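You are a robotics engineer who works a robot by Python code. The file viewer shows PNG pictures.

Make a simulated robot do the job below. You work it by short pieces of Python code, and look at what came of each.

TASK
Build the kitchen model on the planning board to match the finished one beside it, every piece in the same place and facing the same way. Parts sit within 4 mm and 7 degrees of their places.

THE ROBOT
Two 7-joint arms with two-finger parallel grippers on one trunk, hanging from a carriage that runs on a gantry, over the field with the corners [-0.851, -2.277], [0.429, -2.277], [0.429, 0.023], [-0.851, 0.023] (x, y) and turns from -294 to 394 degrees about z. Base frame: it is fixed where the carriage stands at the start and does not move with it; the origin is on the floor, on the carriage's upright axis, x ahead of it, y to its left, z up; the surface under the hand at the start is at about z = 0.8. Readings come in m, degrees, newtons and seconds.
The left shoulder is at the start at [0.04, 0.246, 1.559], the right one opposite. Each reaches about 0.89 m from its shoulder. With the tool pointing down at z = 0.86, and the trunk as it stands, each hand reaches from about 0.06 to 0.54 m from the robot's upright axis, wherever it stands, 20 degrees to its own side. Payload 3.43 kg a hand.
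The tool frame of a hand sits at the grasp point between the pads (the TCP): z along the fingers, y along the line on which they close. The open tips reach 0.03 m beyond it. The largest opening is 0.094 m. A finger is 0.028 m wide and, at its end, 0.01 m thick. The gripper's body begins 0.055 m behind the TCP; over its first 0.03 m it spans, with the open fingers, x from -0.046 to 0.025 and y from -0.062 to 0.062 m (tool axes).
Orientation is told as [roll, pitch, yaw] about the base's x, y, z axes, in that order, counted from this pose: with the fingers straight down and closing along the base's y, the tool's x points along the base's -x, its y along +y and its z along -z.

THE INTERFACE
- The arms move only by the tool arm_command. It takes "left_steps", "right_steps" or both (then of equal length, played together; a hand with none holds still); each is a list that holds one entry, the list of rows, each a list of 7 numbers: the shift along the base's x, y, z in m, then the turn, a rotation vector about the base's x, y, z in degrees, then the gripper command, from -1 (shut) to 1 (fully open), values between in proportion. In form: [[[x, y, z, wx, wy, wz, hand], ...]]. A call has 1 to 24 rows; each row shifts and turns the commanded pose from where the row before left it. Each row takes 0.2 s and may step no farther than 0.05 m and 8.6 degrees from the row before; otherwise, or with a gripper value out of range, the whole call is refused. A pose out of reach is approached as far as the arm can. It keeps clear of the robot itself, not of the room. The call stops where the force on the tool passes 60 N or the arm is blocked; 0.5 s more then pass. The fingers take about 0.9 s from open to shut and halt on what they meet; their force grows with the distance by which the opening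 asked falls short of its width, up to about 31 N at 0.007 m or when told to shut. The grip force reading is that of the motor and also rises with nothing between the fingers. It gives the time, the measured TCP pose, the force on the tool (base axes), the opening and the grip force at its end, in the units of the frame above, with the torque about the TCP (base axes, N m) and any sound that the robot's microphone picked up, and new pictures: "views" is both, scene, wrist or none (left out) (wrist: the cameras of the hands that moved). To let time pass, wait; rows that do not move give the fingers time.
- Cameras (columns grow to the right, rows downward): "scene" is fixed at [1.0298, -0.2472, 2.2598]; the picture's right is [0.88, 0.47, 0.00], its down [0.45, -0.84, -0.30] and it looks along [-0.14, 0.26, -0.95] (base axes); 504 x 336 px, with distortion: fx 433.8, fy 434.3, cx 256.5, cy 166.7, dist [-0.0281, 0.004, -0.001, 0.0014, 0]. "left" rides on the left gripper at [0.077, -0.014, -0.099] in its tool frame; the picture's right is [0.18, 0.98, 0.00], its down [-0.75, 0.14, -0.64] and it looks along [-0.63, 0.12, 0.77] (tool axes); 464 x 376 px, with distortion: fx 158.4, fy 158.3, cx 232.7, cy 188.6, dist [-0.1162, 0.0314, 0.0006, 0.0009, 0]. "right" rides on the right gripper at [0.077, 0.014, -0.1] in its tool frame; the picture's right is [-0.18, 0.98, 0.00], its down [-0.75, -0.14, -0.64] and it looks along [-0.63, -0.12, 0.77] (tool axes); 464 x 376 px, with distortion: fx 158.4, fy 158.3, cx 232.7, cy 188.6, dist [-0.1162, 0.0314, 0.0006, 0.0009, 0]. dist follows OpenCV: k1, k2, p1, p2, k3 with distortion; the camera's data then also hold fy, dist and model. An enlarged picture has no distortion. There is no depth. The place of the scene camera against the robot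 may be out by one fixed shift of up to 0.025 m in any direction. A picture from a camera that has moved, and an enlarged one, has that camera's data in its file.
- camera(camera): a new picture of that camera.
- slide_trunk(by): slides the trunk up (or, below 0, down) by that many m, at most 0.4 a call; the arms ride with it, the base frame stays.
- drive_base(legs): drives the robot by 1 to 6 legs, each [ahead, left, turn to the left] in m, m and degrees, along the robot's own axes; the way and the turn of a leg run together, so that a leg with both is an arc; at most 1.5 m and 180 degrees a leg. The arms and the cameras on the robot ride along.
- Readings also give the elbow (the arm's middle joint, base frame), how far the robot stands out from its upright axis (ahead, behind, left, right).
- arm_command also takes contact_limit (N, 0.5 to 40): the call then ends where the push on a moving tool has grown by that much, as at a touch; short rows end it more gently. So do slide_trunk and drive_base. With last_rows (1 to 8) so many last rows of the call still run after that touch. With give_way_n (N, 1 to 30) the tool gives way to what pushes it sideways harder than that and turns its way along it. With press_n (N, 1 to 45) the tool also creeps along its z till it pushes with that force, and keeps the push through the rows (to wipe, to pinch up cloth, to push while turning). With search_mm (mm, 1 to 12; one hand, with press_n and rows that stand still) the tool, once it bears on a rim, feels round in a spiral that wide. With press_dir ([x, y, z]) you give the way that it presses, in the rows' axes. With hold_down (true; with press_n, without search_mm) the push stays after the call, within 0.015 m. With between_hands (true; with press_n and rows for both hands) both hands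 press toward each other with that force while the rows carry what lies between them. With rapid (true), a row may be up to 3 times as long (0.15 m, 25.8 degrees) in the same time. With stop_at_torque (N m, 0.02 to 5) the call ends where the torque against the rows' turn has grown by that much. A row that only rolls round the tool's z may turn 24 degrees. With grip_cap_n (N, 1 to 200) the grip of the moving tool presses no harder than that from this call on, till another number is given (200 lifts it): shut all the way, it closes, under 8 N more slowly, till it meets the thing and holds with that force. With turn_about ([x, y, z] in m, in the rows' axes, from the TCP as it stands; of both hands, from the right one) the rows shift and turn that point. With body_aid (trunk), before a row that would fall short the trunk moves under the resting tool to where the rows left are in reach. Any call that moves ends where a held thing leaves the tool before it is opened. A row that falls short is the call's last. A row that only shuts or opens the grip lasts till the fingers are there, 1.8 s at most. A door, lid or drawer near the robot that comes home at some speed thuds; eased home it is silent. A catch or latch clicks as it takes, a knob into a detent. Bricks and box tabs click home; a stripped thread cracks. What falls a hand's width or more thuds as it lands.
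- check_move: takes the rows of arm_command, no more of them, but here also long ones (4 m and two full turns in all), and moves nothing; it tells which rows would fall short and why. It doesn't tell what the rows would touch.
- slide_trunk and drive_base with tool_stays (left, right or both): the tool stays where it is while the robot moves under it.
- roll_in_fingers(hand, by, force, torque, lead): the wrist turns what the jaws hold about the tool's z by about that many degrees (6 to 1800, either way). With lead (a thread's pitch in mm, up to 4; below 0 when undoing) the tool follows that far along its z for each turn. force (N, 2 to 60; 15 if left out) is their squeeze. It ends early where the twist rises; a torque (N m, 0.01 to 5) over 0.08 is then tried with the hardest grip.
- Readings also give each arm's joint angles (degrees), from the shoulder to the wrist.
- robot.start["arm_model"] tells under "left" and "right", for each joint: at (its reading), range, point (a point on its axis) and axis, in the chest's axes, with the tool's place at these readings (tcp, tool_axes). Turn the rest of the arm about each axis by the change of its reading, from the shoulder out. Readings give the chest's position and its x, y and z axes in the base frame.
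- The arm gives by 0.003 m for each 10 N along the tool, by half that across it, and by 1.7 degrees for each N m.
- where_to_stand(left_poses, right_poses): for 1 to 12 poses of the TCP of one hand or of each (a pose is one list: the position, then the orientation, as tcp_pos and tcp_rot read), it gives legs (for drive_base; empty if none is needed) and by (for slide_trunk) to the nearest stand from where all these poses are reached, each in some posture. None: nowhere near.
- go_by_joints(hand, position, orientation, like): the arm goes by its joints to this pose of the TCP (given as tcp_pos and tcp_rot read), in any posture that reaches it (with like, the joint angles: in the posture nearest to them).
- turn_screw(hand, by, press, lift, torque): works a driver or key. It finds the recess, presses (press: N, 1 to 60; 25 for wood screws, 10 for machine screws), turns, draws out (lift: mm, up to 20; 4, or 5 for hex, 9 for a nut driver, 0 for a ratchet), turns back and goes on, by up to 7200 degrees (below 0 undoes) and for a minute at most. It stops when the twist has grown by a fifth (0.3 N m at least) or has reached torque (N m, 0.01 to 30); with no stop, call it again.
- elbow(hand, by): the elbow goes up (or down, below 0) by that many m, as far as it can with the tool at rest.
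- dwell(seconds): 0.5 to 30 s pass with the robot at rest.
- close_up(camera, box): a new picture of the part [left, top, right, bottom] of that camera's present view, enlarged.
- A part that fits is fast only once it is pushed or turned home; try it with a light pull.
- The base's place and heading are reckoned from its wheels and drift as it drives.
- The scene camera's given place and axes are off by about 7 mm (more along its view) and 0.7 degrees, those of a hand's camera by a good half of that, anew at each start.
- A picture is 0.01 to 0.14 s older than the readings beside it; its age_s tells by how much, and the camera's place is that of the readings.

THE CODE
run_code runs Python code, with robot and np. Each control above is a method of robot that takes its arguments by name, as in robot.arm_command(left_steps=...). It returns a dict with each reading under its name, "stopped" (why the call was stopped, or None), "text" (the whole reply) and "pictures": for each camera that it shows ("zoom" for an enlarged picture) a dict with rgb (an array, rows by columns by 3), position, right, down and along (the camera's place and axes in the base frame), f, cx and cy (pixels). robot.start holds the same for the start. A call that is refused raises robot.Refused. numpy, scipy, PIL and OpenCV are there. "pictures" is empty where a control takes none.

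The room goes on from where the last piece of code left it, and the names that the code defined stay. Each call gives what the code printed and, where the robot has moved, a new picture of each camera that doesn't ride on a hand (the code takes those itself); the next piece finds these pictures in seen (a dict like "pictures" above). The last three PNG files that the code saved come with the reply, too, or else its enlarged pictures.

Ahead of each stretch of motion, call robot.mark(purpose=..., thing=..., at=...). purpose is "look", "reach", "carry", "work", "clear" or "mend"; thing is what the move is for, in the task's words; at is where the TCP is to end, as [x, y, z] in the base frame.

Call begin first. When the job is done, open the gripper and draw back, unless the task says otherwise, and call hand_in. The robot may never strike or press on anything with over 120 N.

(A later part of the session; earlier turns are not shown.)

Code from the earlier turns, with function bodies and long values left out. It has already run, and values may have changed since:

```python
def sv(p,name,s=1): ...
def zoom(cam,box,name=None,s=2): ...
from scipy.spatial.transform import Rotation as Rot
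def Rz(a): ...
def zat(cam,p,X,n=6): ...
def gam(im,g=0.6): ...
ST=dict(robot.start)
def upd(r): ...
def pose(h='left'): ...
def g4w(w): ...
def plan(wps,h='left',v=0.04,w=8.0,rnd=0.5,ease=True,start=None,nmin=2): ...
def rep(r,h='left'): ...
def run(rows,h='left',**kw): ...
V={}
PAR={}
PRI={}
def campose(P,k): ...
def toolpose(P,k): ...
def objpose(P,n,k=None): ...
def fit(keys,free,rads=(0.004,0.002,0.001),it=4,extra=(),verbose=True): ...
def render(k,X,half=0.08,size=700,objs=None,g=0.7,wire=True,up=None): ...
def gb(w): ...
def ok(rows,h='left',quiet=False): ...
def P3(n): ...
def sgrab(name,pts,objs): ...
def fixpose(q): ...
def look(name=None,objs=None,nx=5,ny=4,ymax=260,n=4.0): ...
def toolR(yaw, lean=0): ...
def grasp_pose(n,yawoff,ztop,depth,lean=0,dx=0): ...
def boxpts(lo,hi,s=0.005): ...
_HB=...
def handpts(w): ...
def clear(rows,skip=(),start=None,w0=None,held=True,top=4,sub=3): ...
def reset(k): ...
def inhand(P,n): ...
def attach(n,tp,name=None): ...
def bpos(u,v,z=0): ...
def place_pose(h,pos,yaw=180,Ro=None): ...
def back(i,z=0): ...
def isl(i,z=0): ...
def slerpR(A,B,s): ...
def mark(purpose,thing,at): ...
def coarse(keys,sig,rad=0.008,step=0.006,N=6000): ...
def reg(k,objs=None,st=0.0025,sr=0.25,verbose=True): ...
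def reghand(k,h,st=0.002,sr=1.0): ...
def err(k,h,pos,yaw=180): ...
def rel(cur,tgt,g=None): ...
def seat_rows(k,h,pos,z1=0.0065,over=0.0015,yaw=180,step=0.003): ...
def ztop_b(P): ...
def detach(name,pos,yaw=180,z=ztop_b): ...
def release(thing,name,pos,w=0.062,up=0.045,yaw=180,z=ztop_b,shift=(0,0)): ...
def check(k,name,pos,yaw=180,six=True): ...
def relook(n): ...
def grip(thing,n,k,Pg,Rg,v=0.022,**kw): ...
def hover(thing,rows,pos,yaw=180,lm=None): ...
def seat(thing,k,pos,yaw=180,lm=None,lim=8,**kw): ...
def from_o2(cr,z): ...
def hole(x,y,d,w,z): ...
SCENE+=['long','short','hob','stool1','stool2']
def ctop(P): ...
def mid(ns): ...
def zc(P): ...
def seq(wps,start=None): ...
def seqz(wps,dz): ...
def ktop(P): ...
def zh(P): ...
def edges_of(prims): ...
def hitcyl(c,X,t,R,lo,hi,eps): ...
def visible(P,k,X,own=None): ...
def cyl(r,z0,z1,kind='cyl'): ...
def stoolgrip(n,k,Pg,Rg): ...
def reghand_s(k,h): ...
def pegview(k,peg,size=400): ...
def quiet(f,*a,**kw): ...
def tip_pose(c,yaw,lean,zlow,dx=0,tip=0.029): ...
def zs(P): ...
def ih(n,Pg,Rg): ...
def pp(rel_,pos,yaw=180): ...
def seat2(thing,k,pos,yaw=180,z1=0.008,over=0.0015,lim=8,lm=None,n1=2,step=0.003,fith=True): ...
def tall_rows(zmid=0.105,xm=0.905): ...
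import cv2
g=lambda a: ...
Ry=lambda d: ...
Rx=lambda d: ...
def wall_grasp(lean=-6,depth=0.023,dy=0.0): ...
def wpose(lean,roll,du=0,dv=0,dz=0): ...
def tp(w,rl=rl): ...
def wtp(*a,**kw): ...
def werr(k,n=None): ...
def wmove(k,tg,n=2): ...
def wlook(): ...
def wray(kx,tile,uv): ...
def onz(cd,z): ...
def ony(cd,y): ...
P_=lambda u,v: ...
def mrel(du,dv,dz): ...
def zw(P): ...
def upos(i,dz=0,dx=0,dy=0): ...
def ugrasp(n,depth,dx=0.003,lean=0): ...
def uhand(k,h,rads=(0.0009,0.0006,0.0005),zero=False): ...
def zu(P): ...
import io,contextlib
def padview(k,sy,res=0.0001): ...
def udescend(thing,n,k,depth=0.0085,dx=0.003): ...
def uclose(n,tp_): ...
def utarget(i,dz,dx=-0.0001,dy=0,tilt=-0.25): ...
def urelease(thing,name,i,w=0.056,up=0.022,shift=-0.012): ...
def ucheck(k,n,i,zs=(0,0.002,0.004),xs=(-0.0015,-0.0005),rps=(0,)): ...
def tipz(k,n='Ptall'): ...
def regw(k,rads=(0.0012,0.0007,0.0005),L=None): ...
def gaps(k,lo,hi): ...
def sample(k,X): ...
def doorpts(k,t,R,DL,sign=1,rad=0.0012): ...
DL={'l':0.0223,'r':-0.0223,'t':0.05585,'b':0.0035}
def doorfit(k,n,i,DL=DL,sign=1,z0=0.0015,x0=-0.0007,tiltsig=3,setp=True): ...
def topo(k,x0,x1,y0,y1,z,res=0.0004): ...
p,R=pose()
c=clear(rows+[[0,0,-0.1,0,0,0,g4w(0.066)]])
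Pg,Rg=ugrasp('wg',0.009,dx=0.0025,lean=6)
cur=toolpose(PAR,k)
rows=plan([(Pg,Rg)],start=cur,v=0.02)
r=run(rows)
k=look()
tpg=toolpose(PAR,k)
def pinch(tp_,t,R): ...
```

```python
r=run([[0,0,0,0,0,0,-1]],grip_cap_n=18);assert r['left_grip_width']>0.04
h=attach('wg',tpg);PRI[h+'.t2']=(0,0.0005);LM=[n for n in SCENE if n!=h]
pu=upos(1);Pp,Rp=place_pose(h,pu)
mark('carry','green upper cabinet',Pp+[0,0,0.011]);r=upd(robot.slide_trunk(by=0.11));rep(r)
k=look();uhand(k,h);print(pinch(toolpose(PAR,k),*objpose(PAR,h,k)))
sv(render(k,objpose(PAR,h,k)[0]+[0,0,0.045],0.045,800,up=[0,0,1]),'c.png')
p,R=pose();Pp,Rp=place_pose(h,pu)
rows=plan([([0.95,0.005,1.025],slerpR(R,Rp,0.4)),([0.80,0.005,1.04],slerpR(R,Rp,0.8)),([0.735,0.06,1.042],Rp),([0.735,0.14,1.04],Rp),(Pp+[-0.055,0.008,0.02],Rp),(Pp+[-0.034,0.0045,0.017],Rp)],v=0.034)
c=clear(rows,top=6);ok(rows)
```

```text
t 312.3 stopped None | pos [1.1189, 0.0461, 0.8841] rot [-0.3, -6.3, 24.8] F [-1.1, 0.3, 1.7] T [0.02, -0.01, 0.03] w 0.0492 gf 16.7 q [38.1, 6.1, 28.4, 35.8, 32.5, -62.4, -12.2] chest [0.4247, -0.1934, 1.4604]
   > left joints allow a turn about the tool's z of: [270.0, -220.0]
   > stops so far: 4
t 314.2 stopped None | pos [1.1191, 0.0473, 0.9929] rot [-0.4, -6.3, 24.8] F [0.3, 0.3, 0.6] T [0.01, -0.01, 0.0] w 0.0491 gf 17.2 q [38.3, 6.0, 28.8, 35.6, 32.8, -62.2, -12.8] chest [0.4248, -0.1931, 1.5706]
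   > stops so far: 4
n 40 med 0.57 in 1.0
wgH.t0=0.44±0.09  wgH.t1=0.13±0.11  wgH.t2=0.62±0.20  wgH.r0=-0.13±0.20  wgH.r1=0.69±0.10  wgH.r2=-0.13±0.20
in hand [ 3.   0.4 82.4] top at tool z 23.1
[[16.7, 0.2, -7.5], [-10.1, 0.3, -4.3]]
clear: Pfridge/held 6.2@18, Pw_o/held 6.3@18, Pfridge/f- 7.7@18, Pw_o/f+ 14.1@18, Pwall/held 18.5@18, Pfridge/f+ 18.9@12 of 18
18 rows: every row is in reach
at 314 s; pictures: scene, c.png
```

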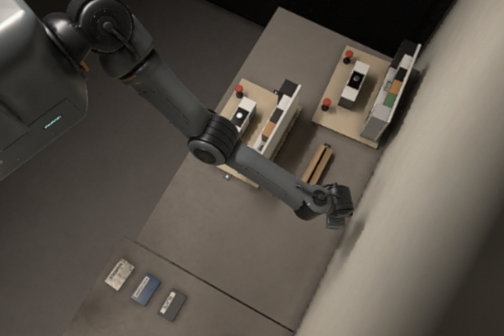

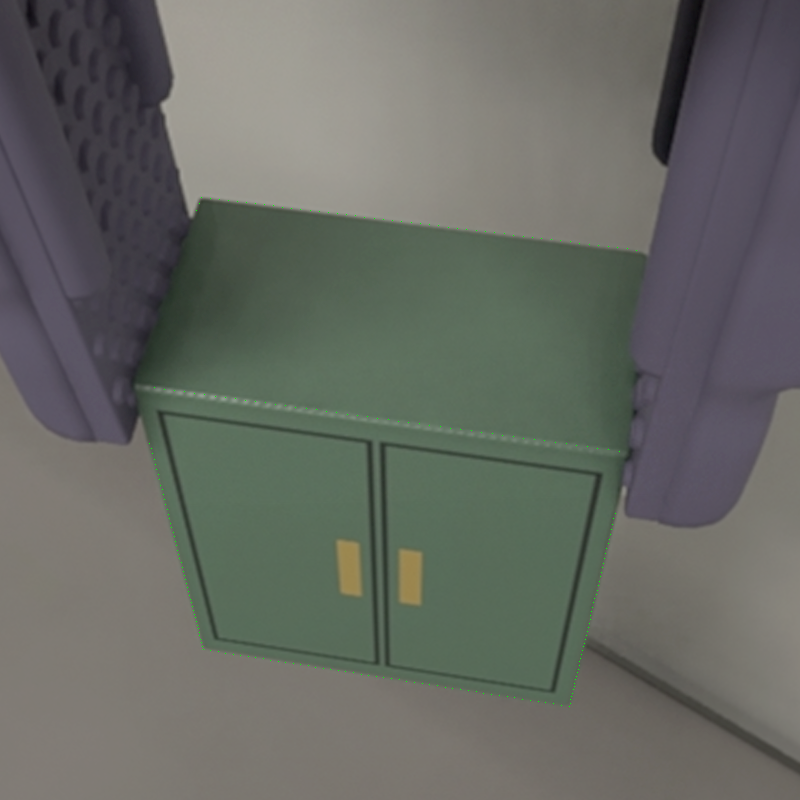

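```python
assert c>0.005
r=run(rows);assert not r['stopped']
def tipz(k): 
    p_,R_=toolpose(PAR,k);print('tip above tall top',round((min((p_+R_@np.array([x,0,0.029]))[2] for x in (0.0135,-0.0135))-ztop_b(PAR)-PAR['t.h'])*1000,1))
k=look();regw(k);PRI[h+'.t2']=(0.0001,0.0003);uhand(k,h);err(k,h,upos(1));tipz(k);gaps(k,'Pfridge','Pw_o')
for kx in ('v119',k):
    t,R=objpose(PAR,h,kx);o=doorpts(kx,t,R,DL);print(kx,{nm:round(float(np.median([p_[1 if nm in 'lr' else 2] for n_,p_,_ in o if n_==nm]))*1000,2) for nm in DL})
sv(V[k]['full']['rgb'],'b.png');sv(render(k,pu+[-0.02,0.0,0.04],0.06,1000,up=[0,0,1]),'c.png')
```

```text
t 320.7 stopped None | pos [0.7829, 0.1496, 1.0347] rot [-0.1, -6.3, 0.0] F [0.5, -0.3, -0.4] T [0.02, -0.02, 0.0] w 0.0491 gf 17.5 q [-17.2, 83.6, -39.3, 114.4, -31.4, -29.3, 120.0] chest [0.4248, -0.1931, 1.5708]
   > left joints allow a turn about the tool's z of: [290.0, -50.0]
   > stops so far: 4
n 470 med 0.64 in 0.93
v120.t0=-0.94±0.07  v120.t1=-0.47±0.07  v120.t2=-0.25±0.07  v120.r0=-0.11±0.02  v120.r1=-0.01±0.02  v120.r2=0.04±0.01
n 28 med 0.61 in 1.0
Pwall.x=842.64±0.18  Pwall.y=223.51±0.10  Pwall.a=180.12±0.03  Pwall.z=0.77±0.09  Pwall.rp=0.26±0.07  Pwall.rq=0.01±0.02
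n 42 med 0.29 in 0.95
wgH.t0=0.17±0.08  wgH.t1=0.02±0.10  wgH.t2=0.14±0.17  wgH.r0=-0.17±0.17  wgH.r1=-0.19±0.09  wgH.r2=-0.05±0.18
in hand [ 2.8  0.3 82. ] top at tool z 22.7
offset mm [-36.34   3.06  19.14] rot [ 0.02 -0.41  0.23]
tip above tall top 8.6
gap to Pfridge [np.float64(4.9), np.float64(4.7), np.float64(4.9), np.float64(4.7)] refit shift -0.01
gap to Pw_o [np.float64(-2.1), np.float64(-2.0), np.float64(-2.0), np.float64(-1.9)] refit shift 0.57
v119 {'l': 22.17, 'r': -22.68, 't': 55.66, 'b': 3.15}
v120 {'l': 22.14, 'r': -22.57, 't': 55.86, 'b': 3.57}
at 321 s; pictures: scene, b.png, c.png
```

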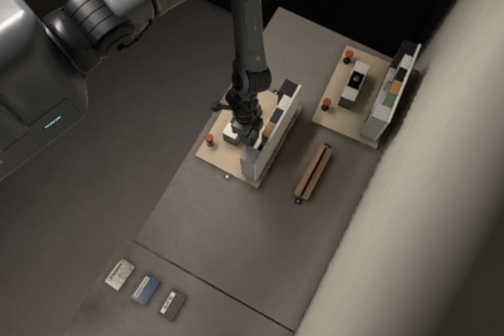

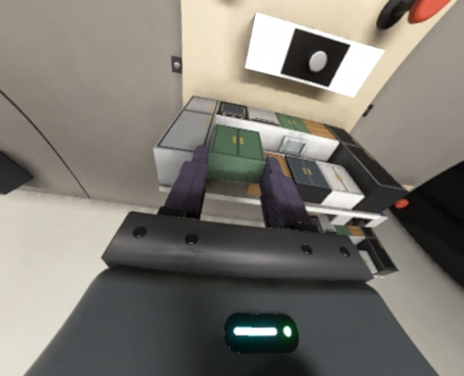

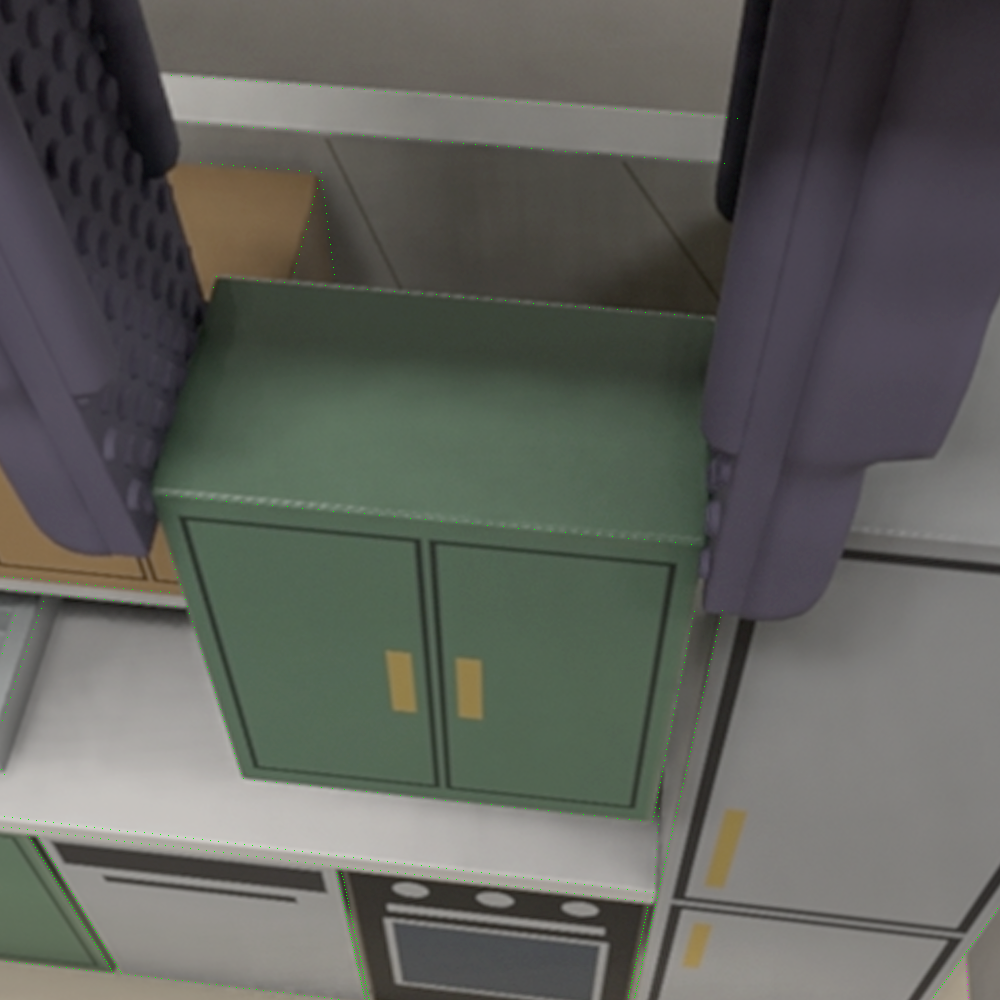

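```python
print(ST['left_elbow'],ST['stands out'])
a=utarget(1,0.0145,dx=-0.031,dy=-0.0002,tilt=0)
rows=wmove(k,a,2);assert ok(rows)
r=run(rows,contact_limit=2.5)
k=look();regw(k);uhand(k,h);err(k,h,upos(1));tipz(k);gaps(k,'Pfridge','Pw_o');print(ST['left_elbow'])
sv(render(k,pu+[-0.02,-0.0,0.05],0.05,1000,up=[0,0,1]),'c.png')
```

```text
[0.6698, 0.3381, 1.5088] [0.302, 0.094, 0.652, 0.654]
2 rows: every row is in reach
t 321.5 stopped None | pos [0.7895, 0.1456, 1.0285] rot [0.0, -6.3, -0.4] F [0.6, -0.6, 0.0] T [-0.01, -0.02, -0.04] w 0.0491 gf 17.4 q [-16.0, 81.6, -38.8, 113.0, -33.2, -29.6, 118.8] chest [0.4248, -0.1931, 1.5707]
   > left joints allow a turn about the tool's z of: [290.0, -50.0]
   > stops so far: 4
n 447 med 0.62 in 0.93
v121.t0=0.22±0.06  v121.t1=1.47±0.06  v121.t2=-1.17±0.06  v121.r0=-0.07±0.02  v121.r1=0.07±0.02  v121.r2=0.11±0.01
n 29 med 0.46 in 1.0
Pwall.x=842.65±0.18  Pwall.y=223.51±0.10  Pwall.a=180.11±0.03  Pwall.z=0.76±0.09  Pwall.rp=0.25±0.07  Pwall.rq=0.01±0.02
n 42 med 0.52 in 1.0
wgH.t0=0.20±0.09  wgH.t1=0.03±0.11  wgH.t2=-0.27±0.16  wgH.r0=-0.31±0.17  wgH.r1=-0.29±0.09  wgH.r2=0.07±0.18
in hand [ 2.8  0.3 81.6] top at tool z 22.2
offset mm [-29.78  -0.11  14.37] rot [ 0.25 -0.47 -0.38]
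tip above tall top 3.5
gap to Pfridge [np.float64(1.6), np.float64(1.7), np.float64(1.4), np.float64(1.5)] refit shift 0.0
gap to Pw_o [np.float64(1.2), np.float64(1.0), np.float64(1.5), np.float64(1.3)] refit shift 0.56
[0.6659, 0.3371, 1.4979]
at 322 s; pictures: scene, c.png
```

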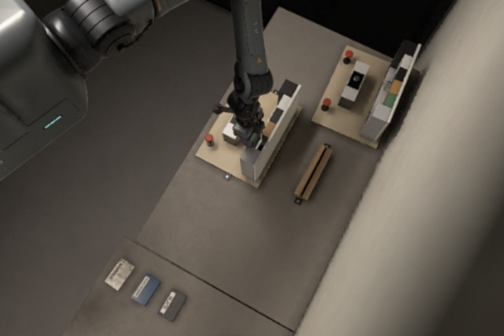

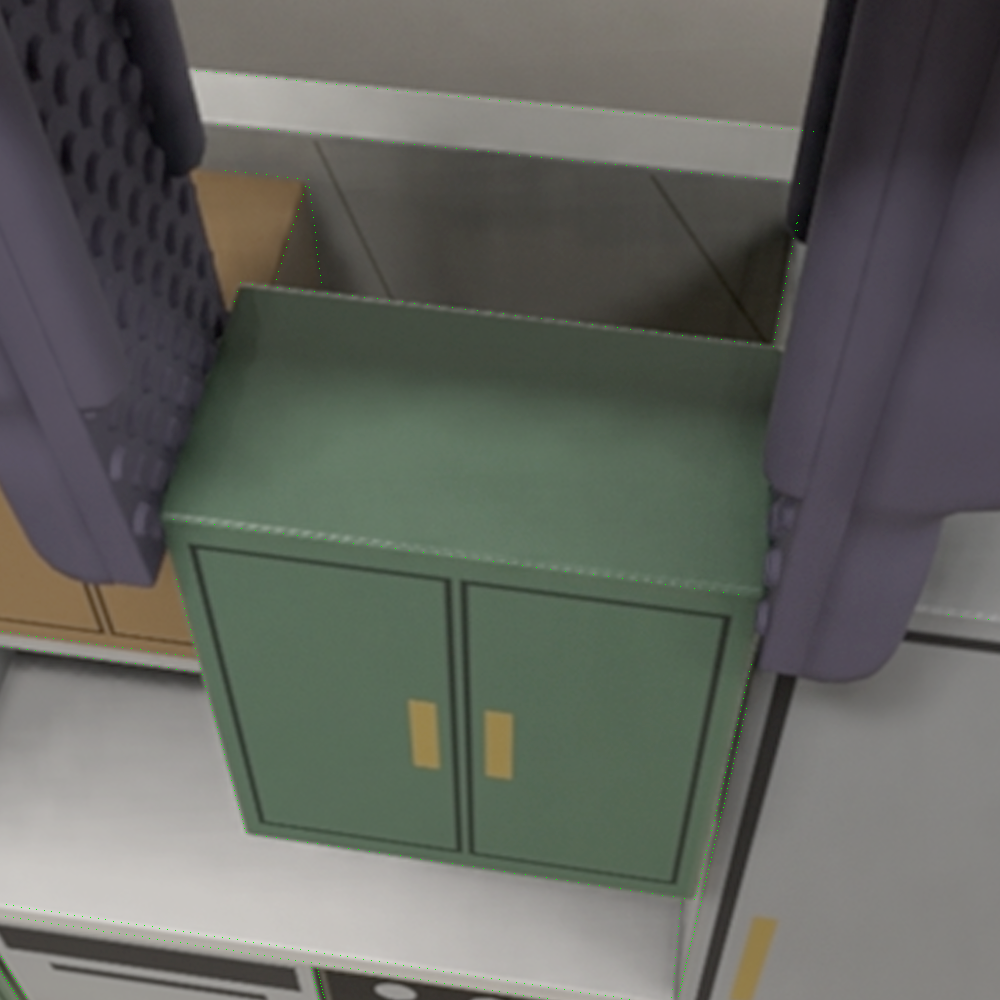

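```python
cur=toolpose(PAR,k);wp=[utarget(1,dz,dx=dx,dy=dy,tilt=-0.4) for dx,dy,dz in ((-0.025,0,0.0143),(-0.017,0,0.0141),(-0.009,0,0.0139),(-0.002,0,0.0135),(-0.0004,0,0.0122))]
rows=[]
for t_ in wp: rows.append(rel(cur,t_));cur=t_
assert ok(rows);r=run(rows,contact_limit=3)
k=look();regw(k,rads=(0.0025,0.0012,0.0006));uhand(k,h);err(k,h,upos(1));tipz(k);gaps(k,'Pfridge','Pw_o')
sv(render(k,pu+[-0.005,-0.0,0.04],0.05,1000,up=[0,0,1]),'c.png')
```

```text
5 rows: every row is in reach
t 323.2 stopped None | pos [0.8185, 0.1465, 1.0275] rot [-0.3, -5.9, 0.0] F [0.2, -1.0, -1.1] T [0.02, 0.01, 0.0] w 0.0491 gf 17.4 q [-11.9, 78.6, -36.9, 108.5, -39.3, -27.4, 118.4] chest [0.4248, -0.1931, 1.5707]
   > left joints allow a turn about the tool's z of: [290.0, -100.0]
   > stops so far: 4
n 421 med 0.58 in 0.94
v122.t0=0.90±0.05  v122.t1=0.75±0.06  v122.t2=1.15±0.07  v122.r0=0.08±0.02  v122.r1=0.09±0.02  v122.r2=0.03±0.01
n 37 med 0.43 in 0.89
Pwall.x=842.78±0.17  Pwall.y=223.49±0.08  Pwall.a=180.09±0.02  Pwall.z=0.79±0.09  Pwall.rp=0.26±0.06  Pwall.rq=-0.00±0.02
n 40 med 0.5 in 1.0
wgH.t0=0.18±0.09  wgH.t1=0.25±0.12  wgH.t2=0.22±0.17  wgH.r0=-0.33±0.18  wgH.r1=-0.20±0.09  wgH.r2=-0.16±0.18
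in hand [ 2.8  0.6 82. ] top at tool z 22.7
offset mm [-1.    0.29 12.24] rot [0.17 0.08 0.37]
tip above tall top 2.0
gap to Pfridge [np.float64(2.2), np.float64(1.9), np.float64(2.0), np.float64(1.8)] refit shift 0.01
gap to Pw_o [np.float64(0.6), np.float64(0.8), np.float64(0.8), np.float64(1.1)] refit shift 0.39
at 323 s; pictures: scene, c.png
```

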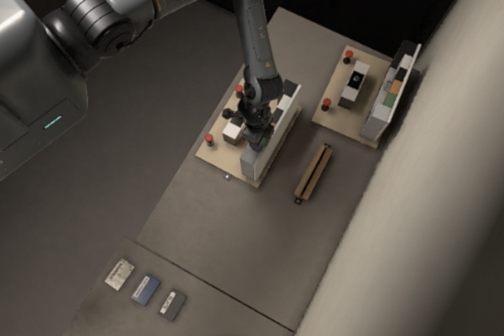

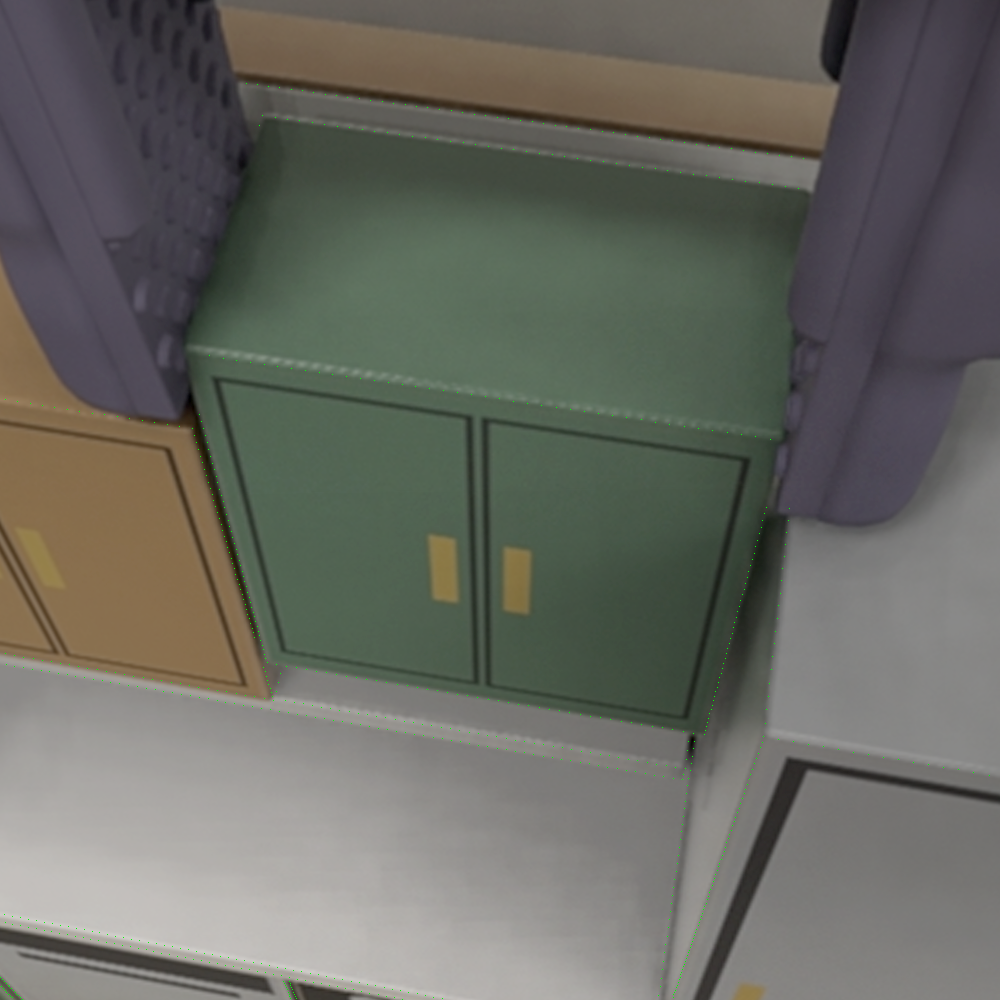

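```python
rows=[[0.0008,-0.0002,-0.0012,0,-0.15,0,-1]]
r=run(rows,contact_limit=3)
k=look();regw(k,rads=(0.0025,0.0012,0.0006));uhand(k,h);err(k,h,upos(1));tipz(k);gaps(k,'Pfridge','Pw_o')
sv(render(k,pu+[-0.005,-0.0,0.04],0.05,1000,up=[0,0,1]),'c.png')
```

```text
t 323.7 stopped None | pos [0.8189, 0.1475, 1.0259] rot [-0.3, -5.9, 0.0] F [-0.1, 0.1, -0.2] T [0.0, 0.05, 0.01] w 0.0491 gf 16.9 q [-11.8, 78.3, -36.9, 108.2, -39.3, -27.4, 118.2] chest [0.4248, -0.1931, 1.5707]
   > left joints allow a turn about the tool's z of: [290.0, -100.0]
   > stops so far: 4
n 425 med 0.58 in 0.94
v123.t0=-0.02±0.05  v123.t1=-0.07±0.06  v123.t2=-0.57±0.07  v123.r0=0.07±0.02  v123.r1=-0.00±0.02  v123.r2=-0.01±0.01
n 33 med 0.31 in 1.0
Pwall.x=842.76±0.17  Pwall.y=223.49±0.08  Pwall.a=180.09±0.02  Pwall.z=0.79±0.09  Pwall.rp=0.08±0.06  Pwall.rq=-0.00±0.02
n 42 med 0.48 in 0.98
wgH.t0=0.19±0.09  wgH.t1=0.23±0.11  wgH.t2=0.21±0.16  wgH.r0=-0.32±0.17  wgH.r1=-0.20±0.09  wgH.r2=-0.16±0.18
in hand [ 2.8  0.5 82. ] top at tool z 22.7
offset mm [-0.63  0.33 11.14] rot [0.15 0.08 0.37]
tip above tall top 0.9
gap to Pfridge [np.float64(2.2), np.float64(2.0), np.float64(2.1), np.float64(1.9)] refit shift 0.02
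gap to Pw_o [np.float64(0.6), np.float64(0.8), np.float64(0.8), np.float64(1.0)] refit shift -0.01
at 324 s; pictures: scene, c.png
```

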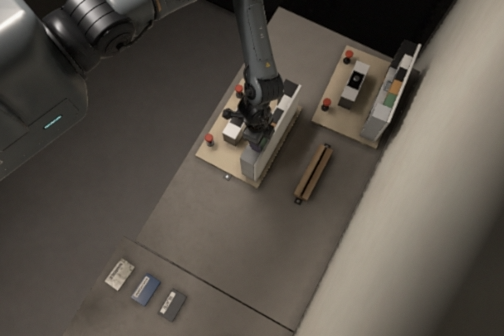

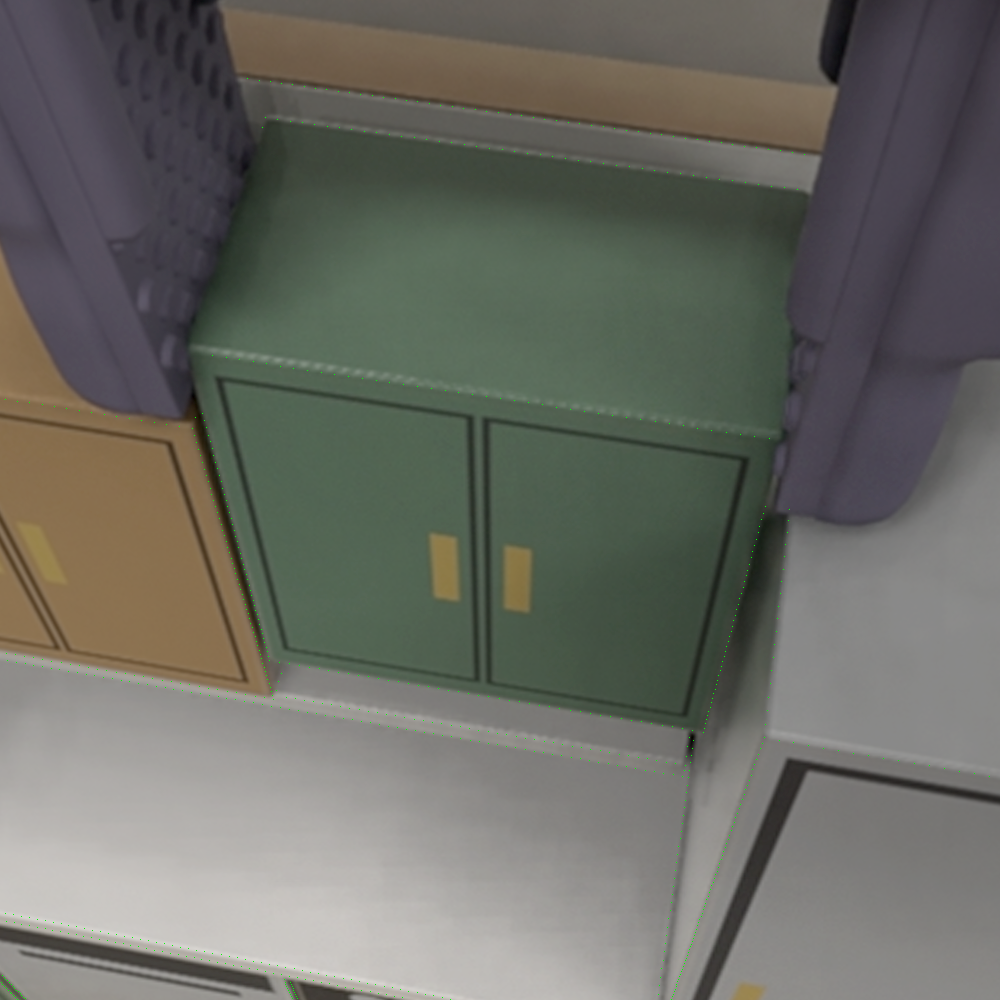

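```python
k=urelease('green upper cabinet','Pw_g',1,up=0.03,shift=-0.02)
doorfit(k,'Pw_g',1);doorfit(k,'Pw_o',2)
sv(V[k]['full']['rgb'],'b.png');sv(render(k,pu+[-0.005,0.025,0.03],0.06,1000,up=[0,0,1],wire=False),'c.png')
```

```text
t 325.5 stopped None | pos [0.8, 0.1471, 1.0557] rot [-0.2, -6.1, 0.0] F [0.4, -1.0, 0.2] T [-0.01, -0.02, 0.01] w 0.0562 gf 0.0 q [-15.2, 85.7, -37.3, 116.0, -36.1, -27.7, 123.5] chest [0.4248, -0.1931, 1.5707]
   > left joints allow a turn about the tool's z of: [290.0, -50.0]
   > stops so far: 4

n 452 med 0.61 in 0.93
v124.t0=0.84±0.07  v124.t1=-0.16±0.06  v124.t2=0.47±0.08  v124.r0=0.03±0.02  v124.r1=0.10±0.02  v124.r2=0.05±0.01
n 36 med 0.59 in 0.97
Pwall.x=842.74±0.17  Pwall.y=223.53±0.10  Pwall.a=180.10±0.02  Pwall.z=0.76±0.09  Pwall.rp=0.24±0.06  Pwall.rq=0.00±0.02
Pw_g n 51 med 0.3 in 0.92 offset mm [-1.69  0.13  1.63] rot [-0.02 -0.46  0.17]
Pw_g n 51 med 0.3 in 0.92 offset mm [-1.69  0.13  1.63] rot [-0.02 -0.48  0.17]
Pw_g n 52 med 0.15 in 0.98 offset mm [-1.64  0.13  1.69] rot [-0.02 -0.77  0.28]
Pw_g v124 n 36 med 0.18 offset [-1.63  0.15  1.52] ± [0.05 0.04 0.11] rot [-0.05 -0.5   0.12] ± [0.06 0.04 0.07]
Pw_o v124 n 36 med 0.29 offset [-0.84 -0.01  1.07] ± [0.1  0.1  0.21] rot [ 0.11 -0.42 -0.2 ] ± [0.07 0.05 0.08]
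at 326 s; pictures: scene, b.png, c.png
```

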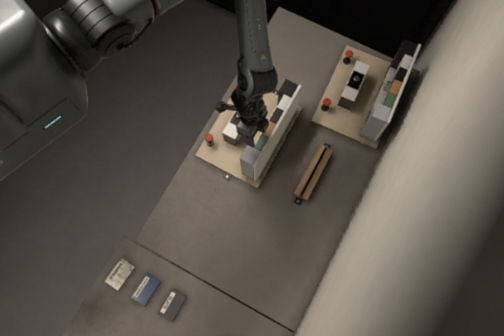

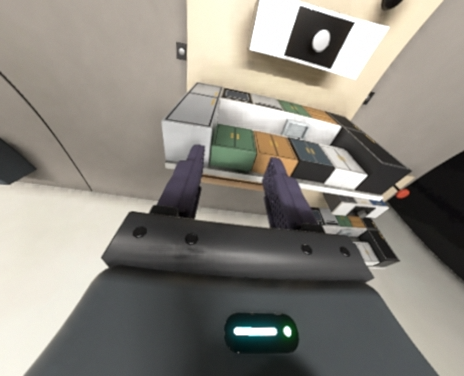

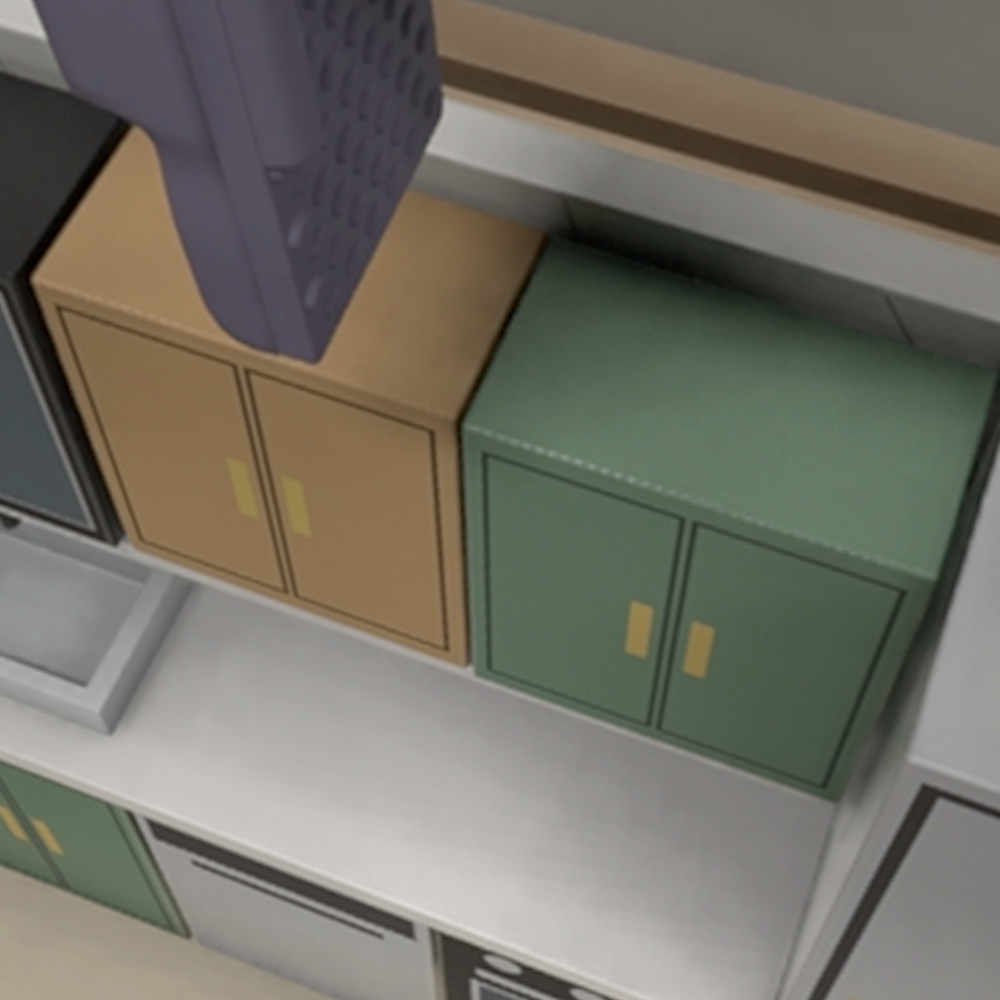

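```python
p,R=pose();Pe=np.array([0.62,0.215,1.095]);Re=toolR(0,20)
rows=plan([(p+[-0.04,0.012,0.025],slerpR(R,Re,0.2),g4w(0.07)),(Pe,Re,1.0)],v=0.04);c=clear(rows);assert c>0.01 and ok(rows)
mark('clear','kitchen model',Pe);r=run(rows);print(ST['left_elbow'])
k=look(nx=6,ny=5,ymax=300,n=4.5);regw(k,rads=(0.002,0.001,0.0006))
sv(V[k]['full']['rgb'],'b.png');sv(render(k,bpos(-0.04,0,0.06),0.2,1200,up=[0,0,1],wire=False),'c.png')
```

```text
clear:  of 7
7 rows: every row is in reach
t 327.5 stopped None | pos [0.6207, 0.2144, 1.0963] rot [0.1, -20.1, 0.3] F [0.7, -1.0, 0.1] T [-0.02, -0.01, -0.01] w 0.0919 gf 0.0 q [-38.5, 95.0, -75.3, 128.6, 51.8, -31.2, 83.9] chest [0.4249, -0.193, 1.5707]
   > left joints allow a turn about the tool's z of: [250.0, -80.0]
   > stops so far: 4
[0.669, 0.3452, 1.5632]
n 705 med 0.65 in 0.91
v125.t0=-0.52±0.10  v125.t1=-0.87±0.13  v125.t2=-0.13±0.07  v125.r0=0.15±0.03  v125.r1=0.08±0.02  v125.r2=-0.01±0.01
n 38 med 0.51 in 0.97
Pwall.x=842.74±0.20  Pwall.y=223.50±0.10  Pwall.a=180.09±0.03  Pwall.z=0.76±0.10  Pwall.rp=0.33±0.09  Pwall.rq=-0.00±0.02
at 328 s; pictures: scene, b.png, c.png
```

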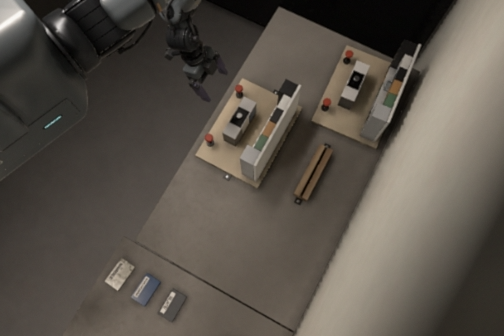

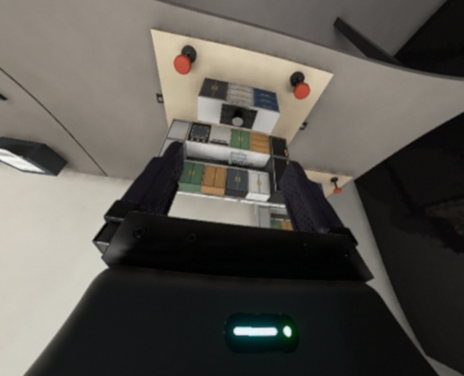

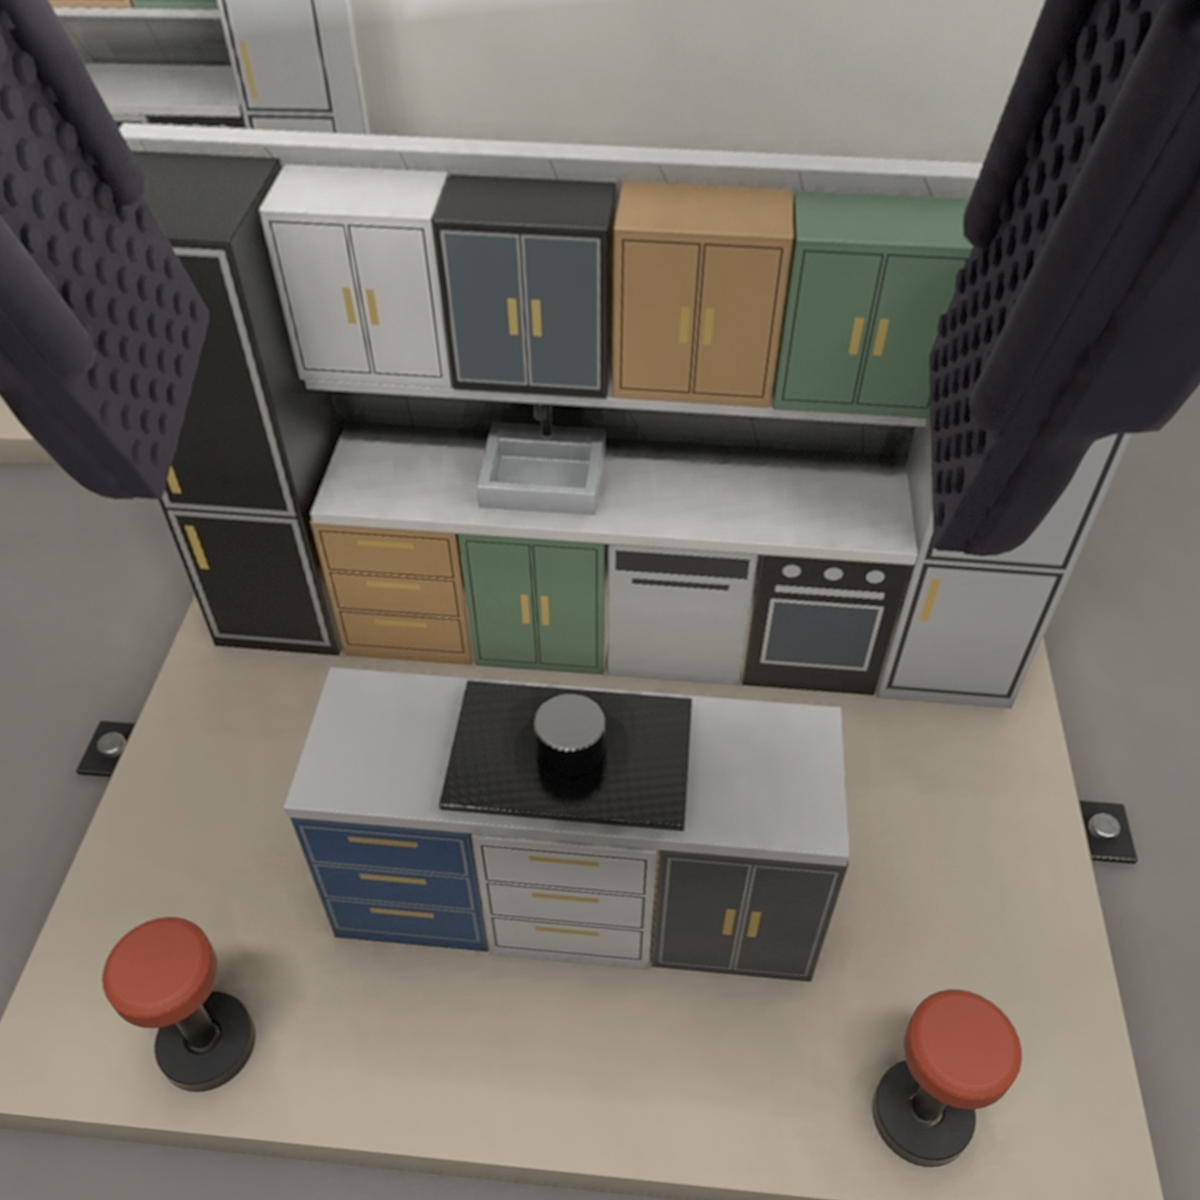

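```python
pl=robot.camera(camera='left')['pictures']['left']
def nomX(k,X):
    c,Rc=campose(PAR,k);return V[k]['p0']+((np.array(X)-c)@Rc.T)@V[k]['R0']
for i in (1,2,3,4): V[k]['tiles'].append(zat('left',pl,nomX(k,upos(i)+[-0.013,0,0.03])))
for n,i in (('Pw_g',1),('Pw_o',2),('Pw_w',4)): doorfit(k,n,i,tiltsig=0.3)
doorfit(k,'Pw_d',3,DL={'l':0.022,'r':-0.022,'t':0.0556,'b':0.0037},sign=-1,tiltsig=0.3)
sv(render(k,upos(3.5)+[-0.013,0,0.03],0.06,1200,up=[0,0,1],wire=False),'b.png')
sv(render(k,upos(1.8)+[-0.013,0,0.03],0.06,1000,up=[0,0,1],wire=False),'c.png')
```

```text
Pw_g v125 n 26 med 0.11 offset [ 2.17  0.   -1.39] ± [0.96 0.11 0.8 ] rot [ 0.03 -0.02  0.12] ± [0.07 0.3  0.19]
Pw_o v125 n 36 med 0.13 offset [-0.42  0.    1.35] ± [0.15 0.06 0.12] rot [ 0.03 -1.02 -0.18] ± [0.06 0.1  0.18]
Pw_w v125 n 36 med 0.16 offset [-0.    0.28  1.19] ± [0.28 0.14 0.23] rot [ 0.31 -0.83  0.61] ± [0.06 0.11 0.17]
Pw_d v125 n 36 med 0.21 offset [-3.54  0.2   3.32] ± [0.21 0.08 0.17] rot [ 0.25 -1.44  0.16] ± [0.06 0.11 0.17]
at 328 s; pictures: b.png, c.png
```

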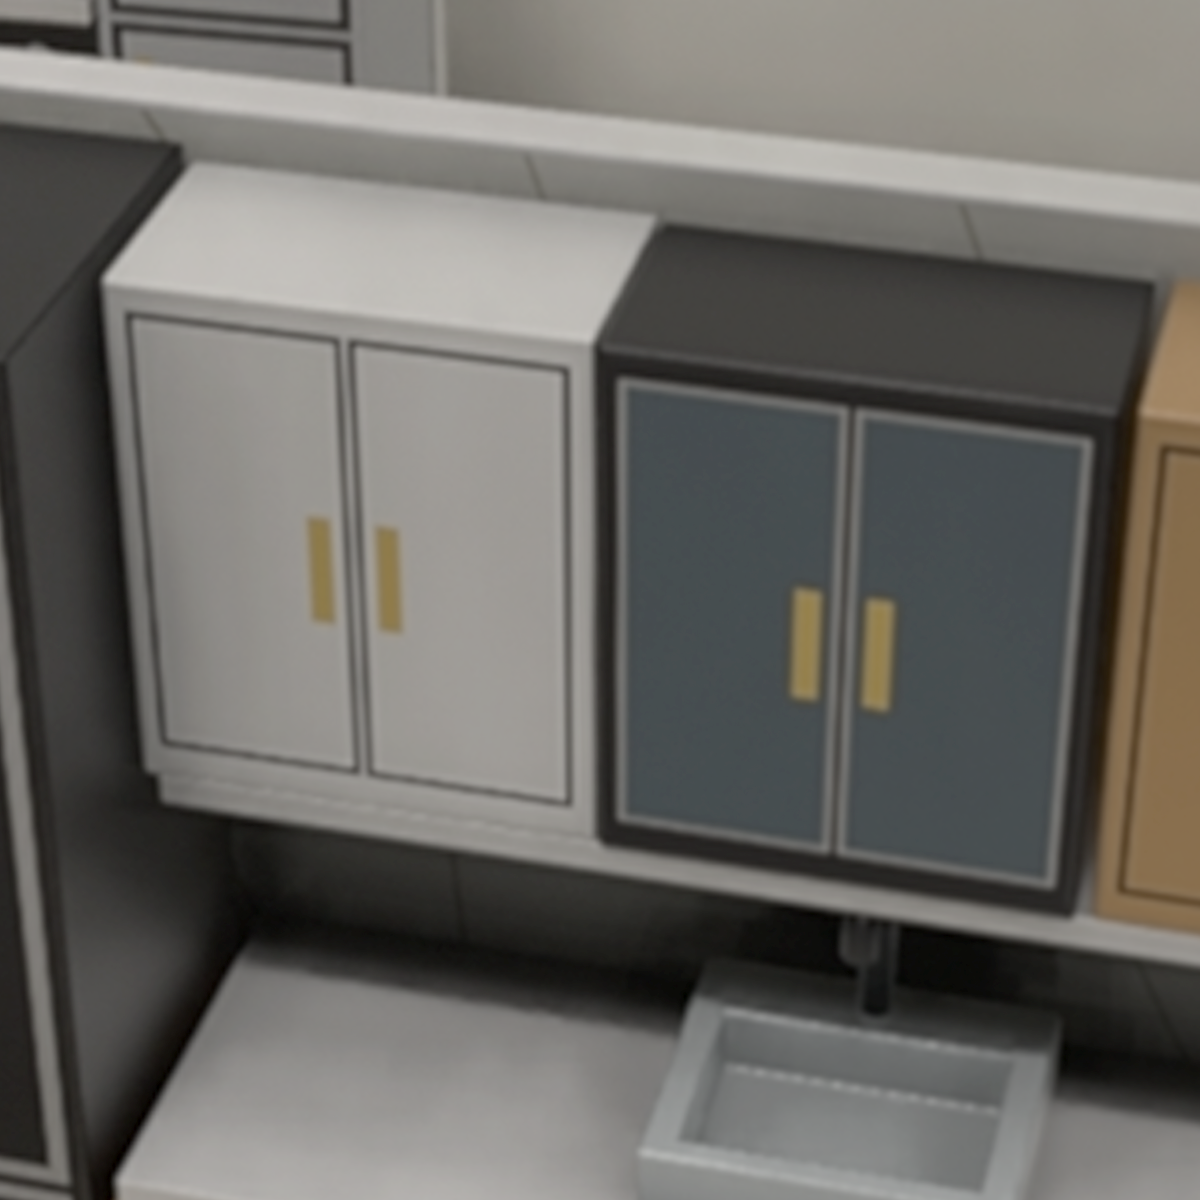

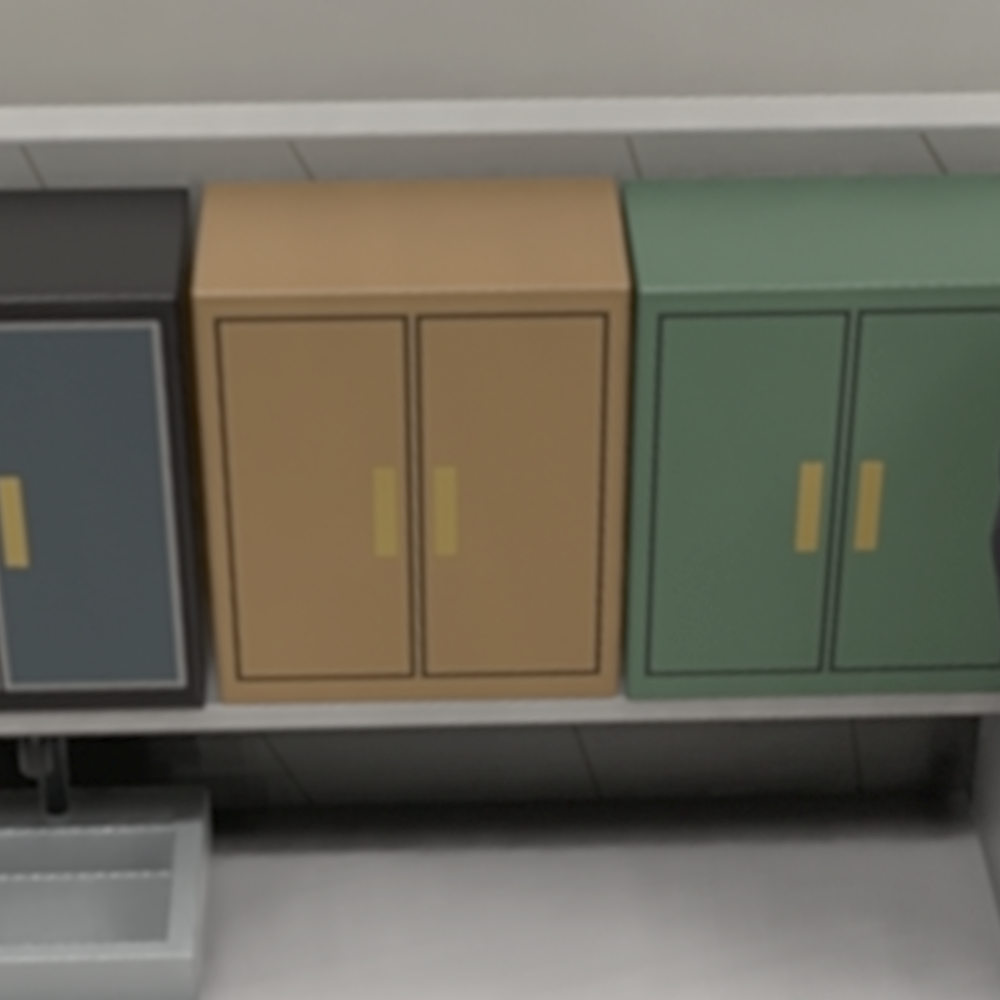

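```python
tg={'Pfridge':back(1),'Poven':back(2),'Pdw':back(3),'Pgreen':back(4),'Porange':back(5),'Ptall':back(6),'Pdg':isl(1),'Pwhite':isl(2),'Pblue':isl(3)}
sv0=dict(PAR)
for n in list(tg)+['Plong','Pshort','Phob','Psink','PstoolL','PstoolR']:
    b=objpose(PAR,n);ks=[(v_,n) for v_ in ('v125','v124','v116') ]
    try:
        f=io.StringIO()
        with contextlib.redirect_stdout(f): fit(ks,(n+'.',),rads=(0.0015,0.001,0.0006))
        a=objpose(PAR,n)
        print(n,f.getvalue().strip(),'| moved since placing',((a[0]-b[0])*1000).round(1),'| pos rel board',((a[0]-bpos(0,0))*1000).round(1),'| rot',Rot.from_matrix(a[1]@Rz(180).T).as_rotvec(degrees=True).round(1),('| off '+str(((a[0]-tg[n])*1000).round(1))) if n in tg else '')
    except Exception as e: print(n,e)
s=sgrab('s5',[bpos(-0.07,0,0.06),[1.04,0.54,0.88]],[])
ps=robot.camera(camera='scene')['pictures']['scene']
za=zoom('scene',[185,70,320,190]);zb_=zoom('scene',[300,30,435,150])
sv(np.hstack([cv2.resize(gam(z_['rgb'],0.75),None,fx=1.7,fy=1.7,interpolation=cv2.INTER_CUBIC) for z_ in (za,zb_)]),'b.png')
```

```text
Pfridge n 150 med 0.4 in 0.98 | moved since placing [-0.1  0.  -0.1] | pos rel board [  -0.6 -127.6    0.1] | rot [ 0.  -0.1 -0.2] | off [-0.7 -0.   0.1]
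Poven n 94 med 0.46 in 0.94 | moved since placing [ 0.1 -0.1  0.9] | pos rel board [  0.1 -76.9   1.3] | rot [-0.5 -1.1 -0.3] | off [ 0.  -0.4  1.3]
Pdw n 77 med 0.34 in 0.9 | moved since placing [-0.1 -0.1  0. ] | pos rel board [  0.1 -26.3   0. ] | rot [ 0.  0. -0.] | off [ 0.1 -0.8  0. ]
Pgreen n 100 med 0.34 in 0.93 | moved since placing [-0.   0.1  0.5] | pos rel board [-0.1 25.5  0.5] | rot [ 0.1 -0.2  0.7] | off [-0.1 -0.   0.5]
Porange n 91 med 0.29 in 0.97 | moved since placing [-0.4 -0.2  0. ] | pos rel board [-0.3 76.2  0. ] | rot [0.  0.  0.5] | off [-0.3 -0.3  0. ]
Ptall n 156 med 0.39 in 0.98 | moved since placing [0.1 0.  0.2] | pos rel board [ -0.7 127.6   0. ] | rot [-0.1 -0.1 -0.1] | off [-0.6  0.1  0. ]
Pdg n 76 med 0.53 in 0.99 | moved since placing [0.1 0.2 0. ] | pos rel board [-114.7  -50.3    0. ] | rot [ 0.  0. -0.] | off [0.2 0.8 0. ]
Pwhite n 46 med 0.12 in 1.0 | moved since placing [ 0.2  0.2 -0.3] | pos rel board [-115.7    0.3    0.3] | rot [ 0.6 -1.4  0.2] | off [-0.8  0.3  0.3]
Pblue n 41 med 0.45 in 1.0 | moved since placing [ 0.  -0.1  0. ] | pos rel board [-114.8   50.3    0. ] | rot [0.  0.  0.1] | off [ 0.2 -0.7  0. ]
Plong n 105 med 0.25 in 0.99 | moved since placing [-0.8 -0.1 -0.1] | pos rel board [-0.6 -1.  65.4] | rot [-0.2  0.4 -0. ] 
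Pshort n 138 med 0.56 in 0.99 | moved since placing [-0.2  0.   0.2] | pos rel board [-114.5    0.5   65.4] | rot [-0.1  0.2 -0. ] 
Phob n 107 med 0.42 in 0.91 | moved since placing [ 0.5  0.3 -1.1] | pos rel board [-114.3    1.1   68.4] | rot [ 0.5 -0.4  0.1] 
Psink n 135 med 0.39 in 0.92 | moved since placing [ 0.5 -0.   1.3] | pos rel board [-0.  23.9 69.2] | rot [ 0.4 -1.   0.3] 
PstoolL n 105 med 0.49 in 0.98 | moved since placing [-0.2  0.3  0. ] | pos rel board [-175.8  104.     0. ] | rot [  -0.   -0. -180.] 
PstoolR n 78 med 0.43 in 0.99 | moved since placing [ 0.1 -0.1  0. ] | pos rel board [-175.6 -105.7    0. ] | rot [  -0.   -0. -180.]
at 328 s; pictures: b.png
```

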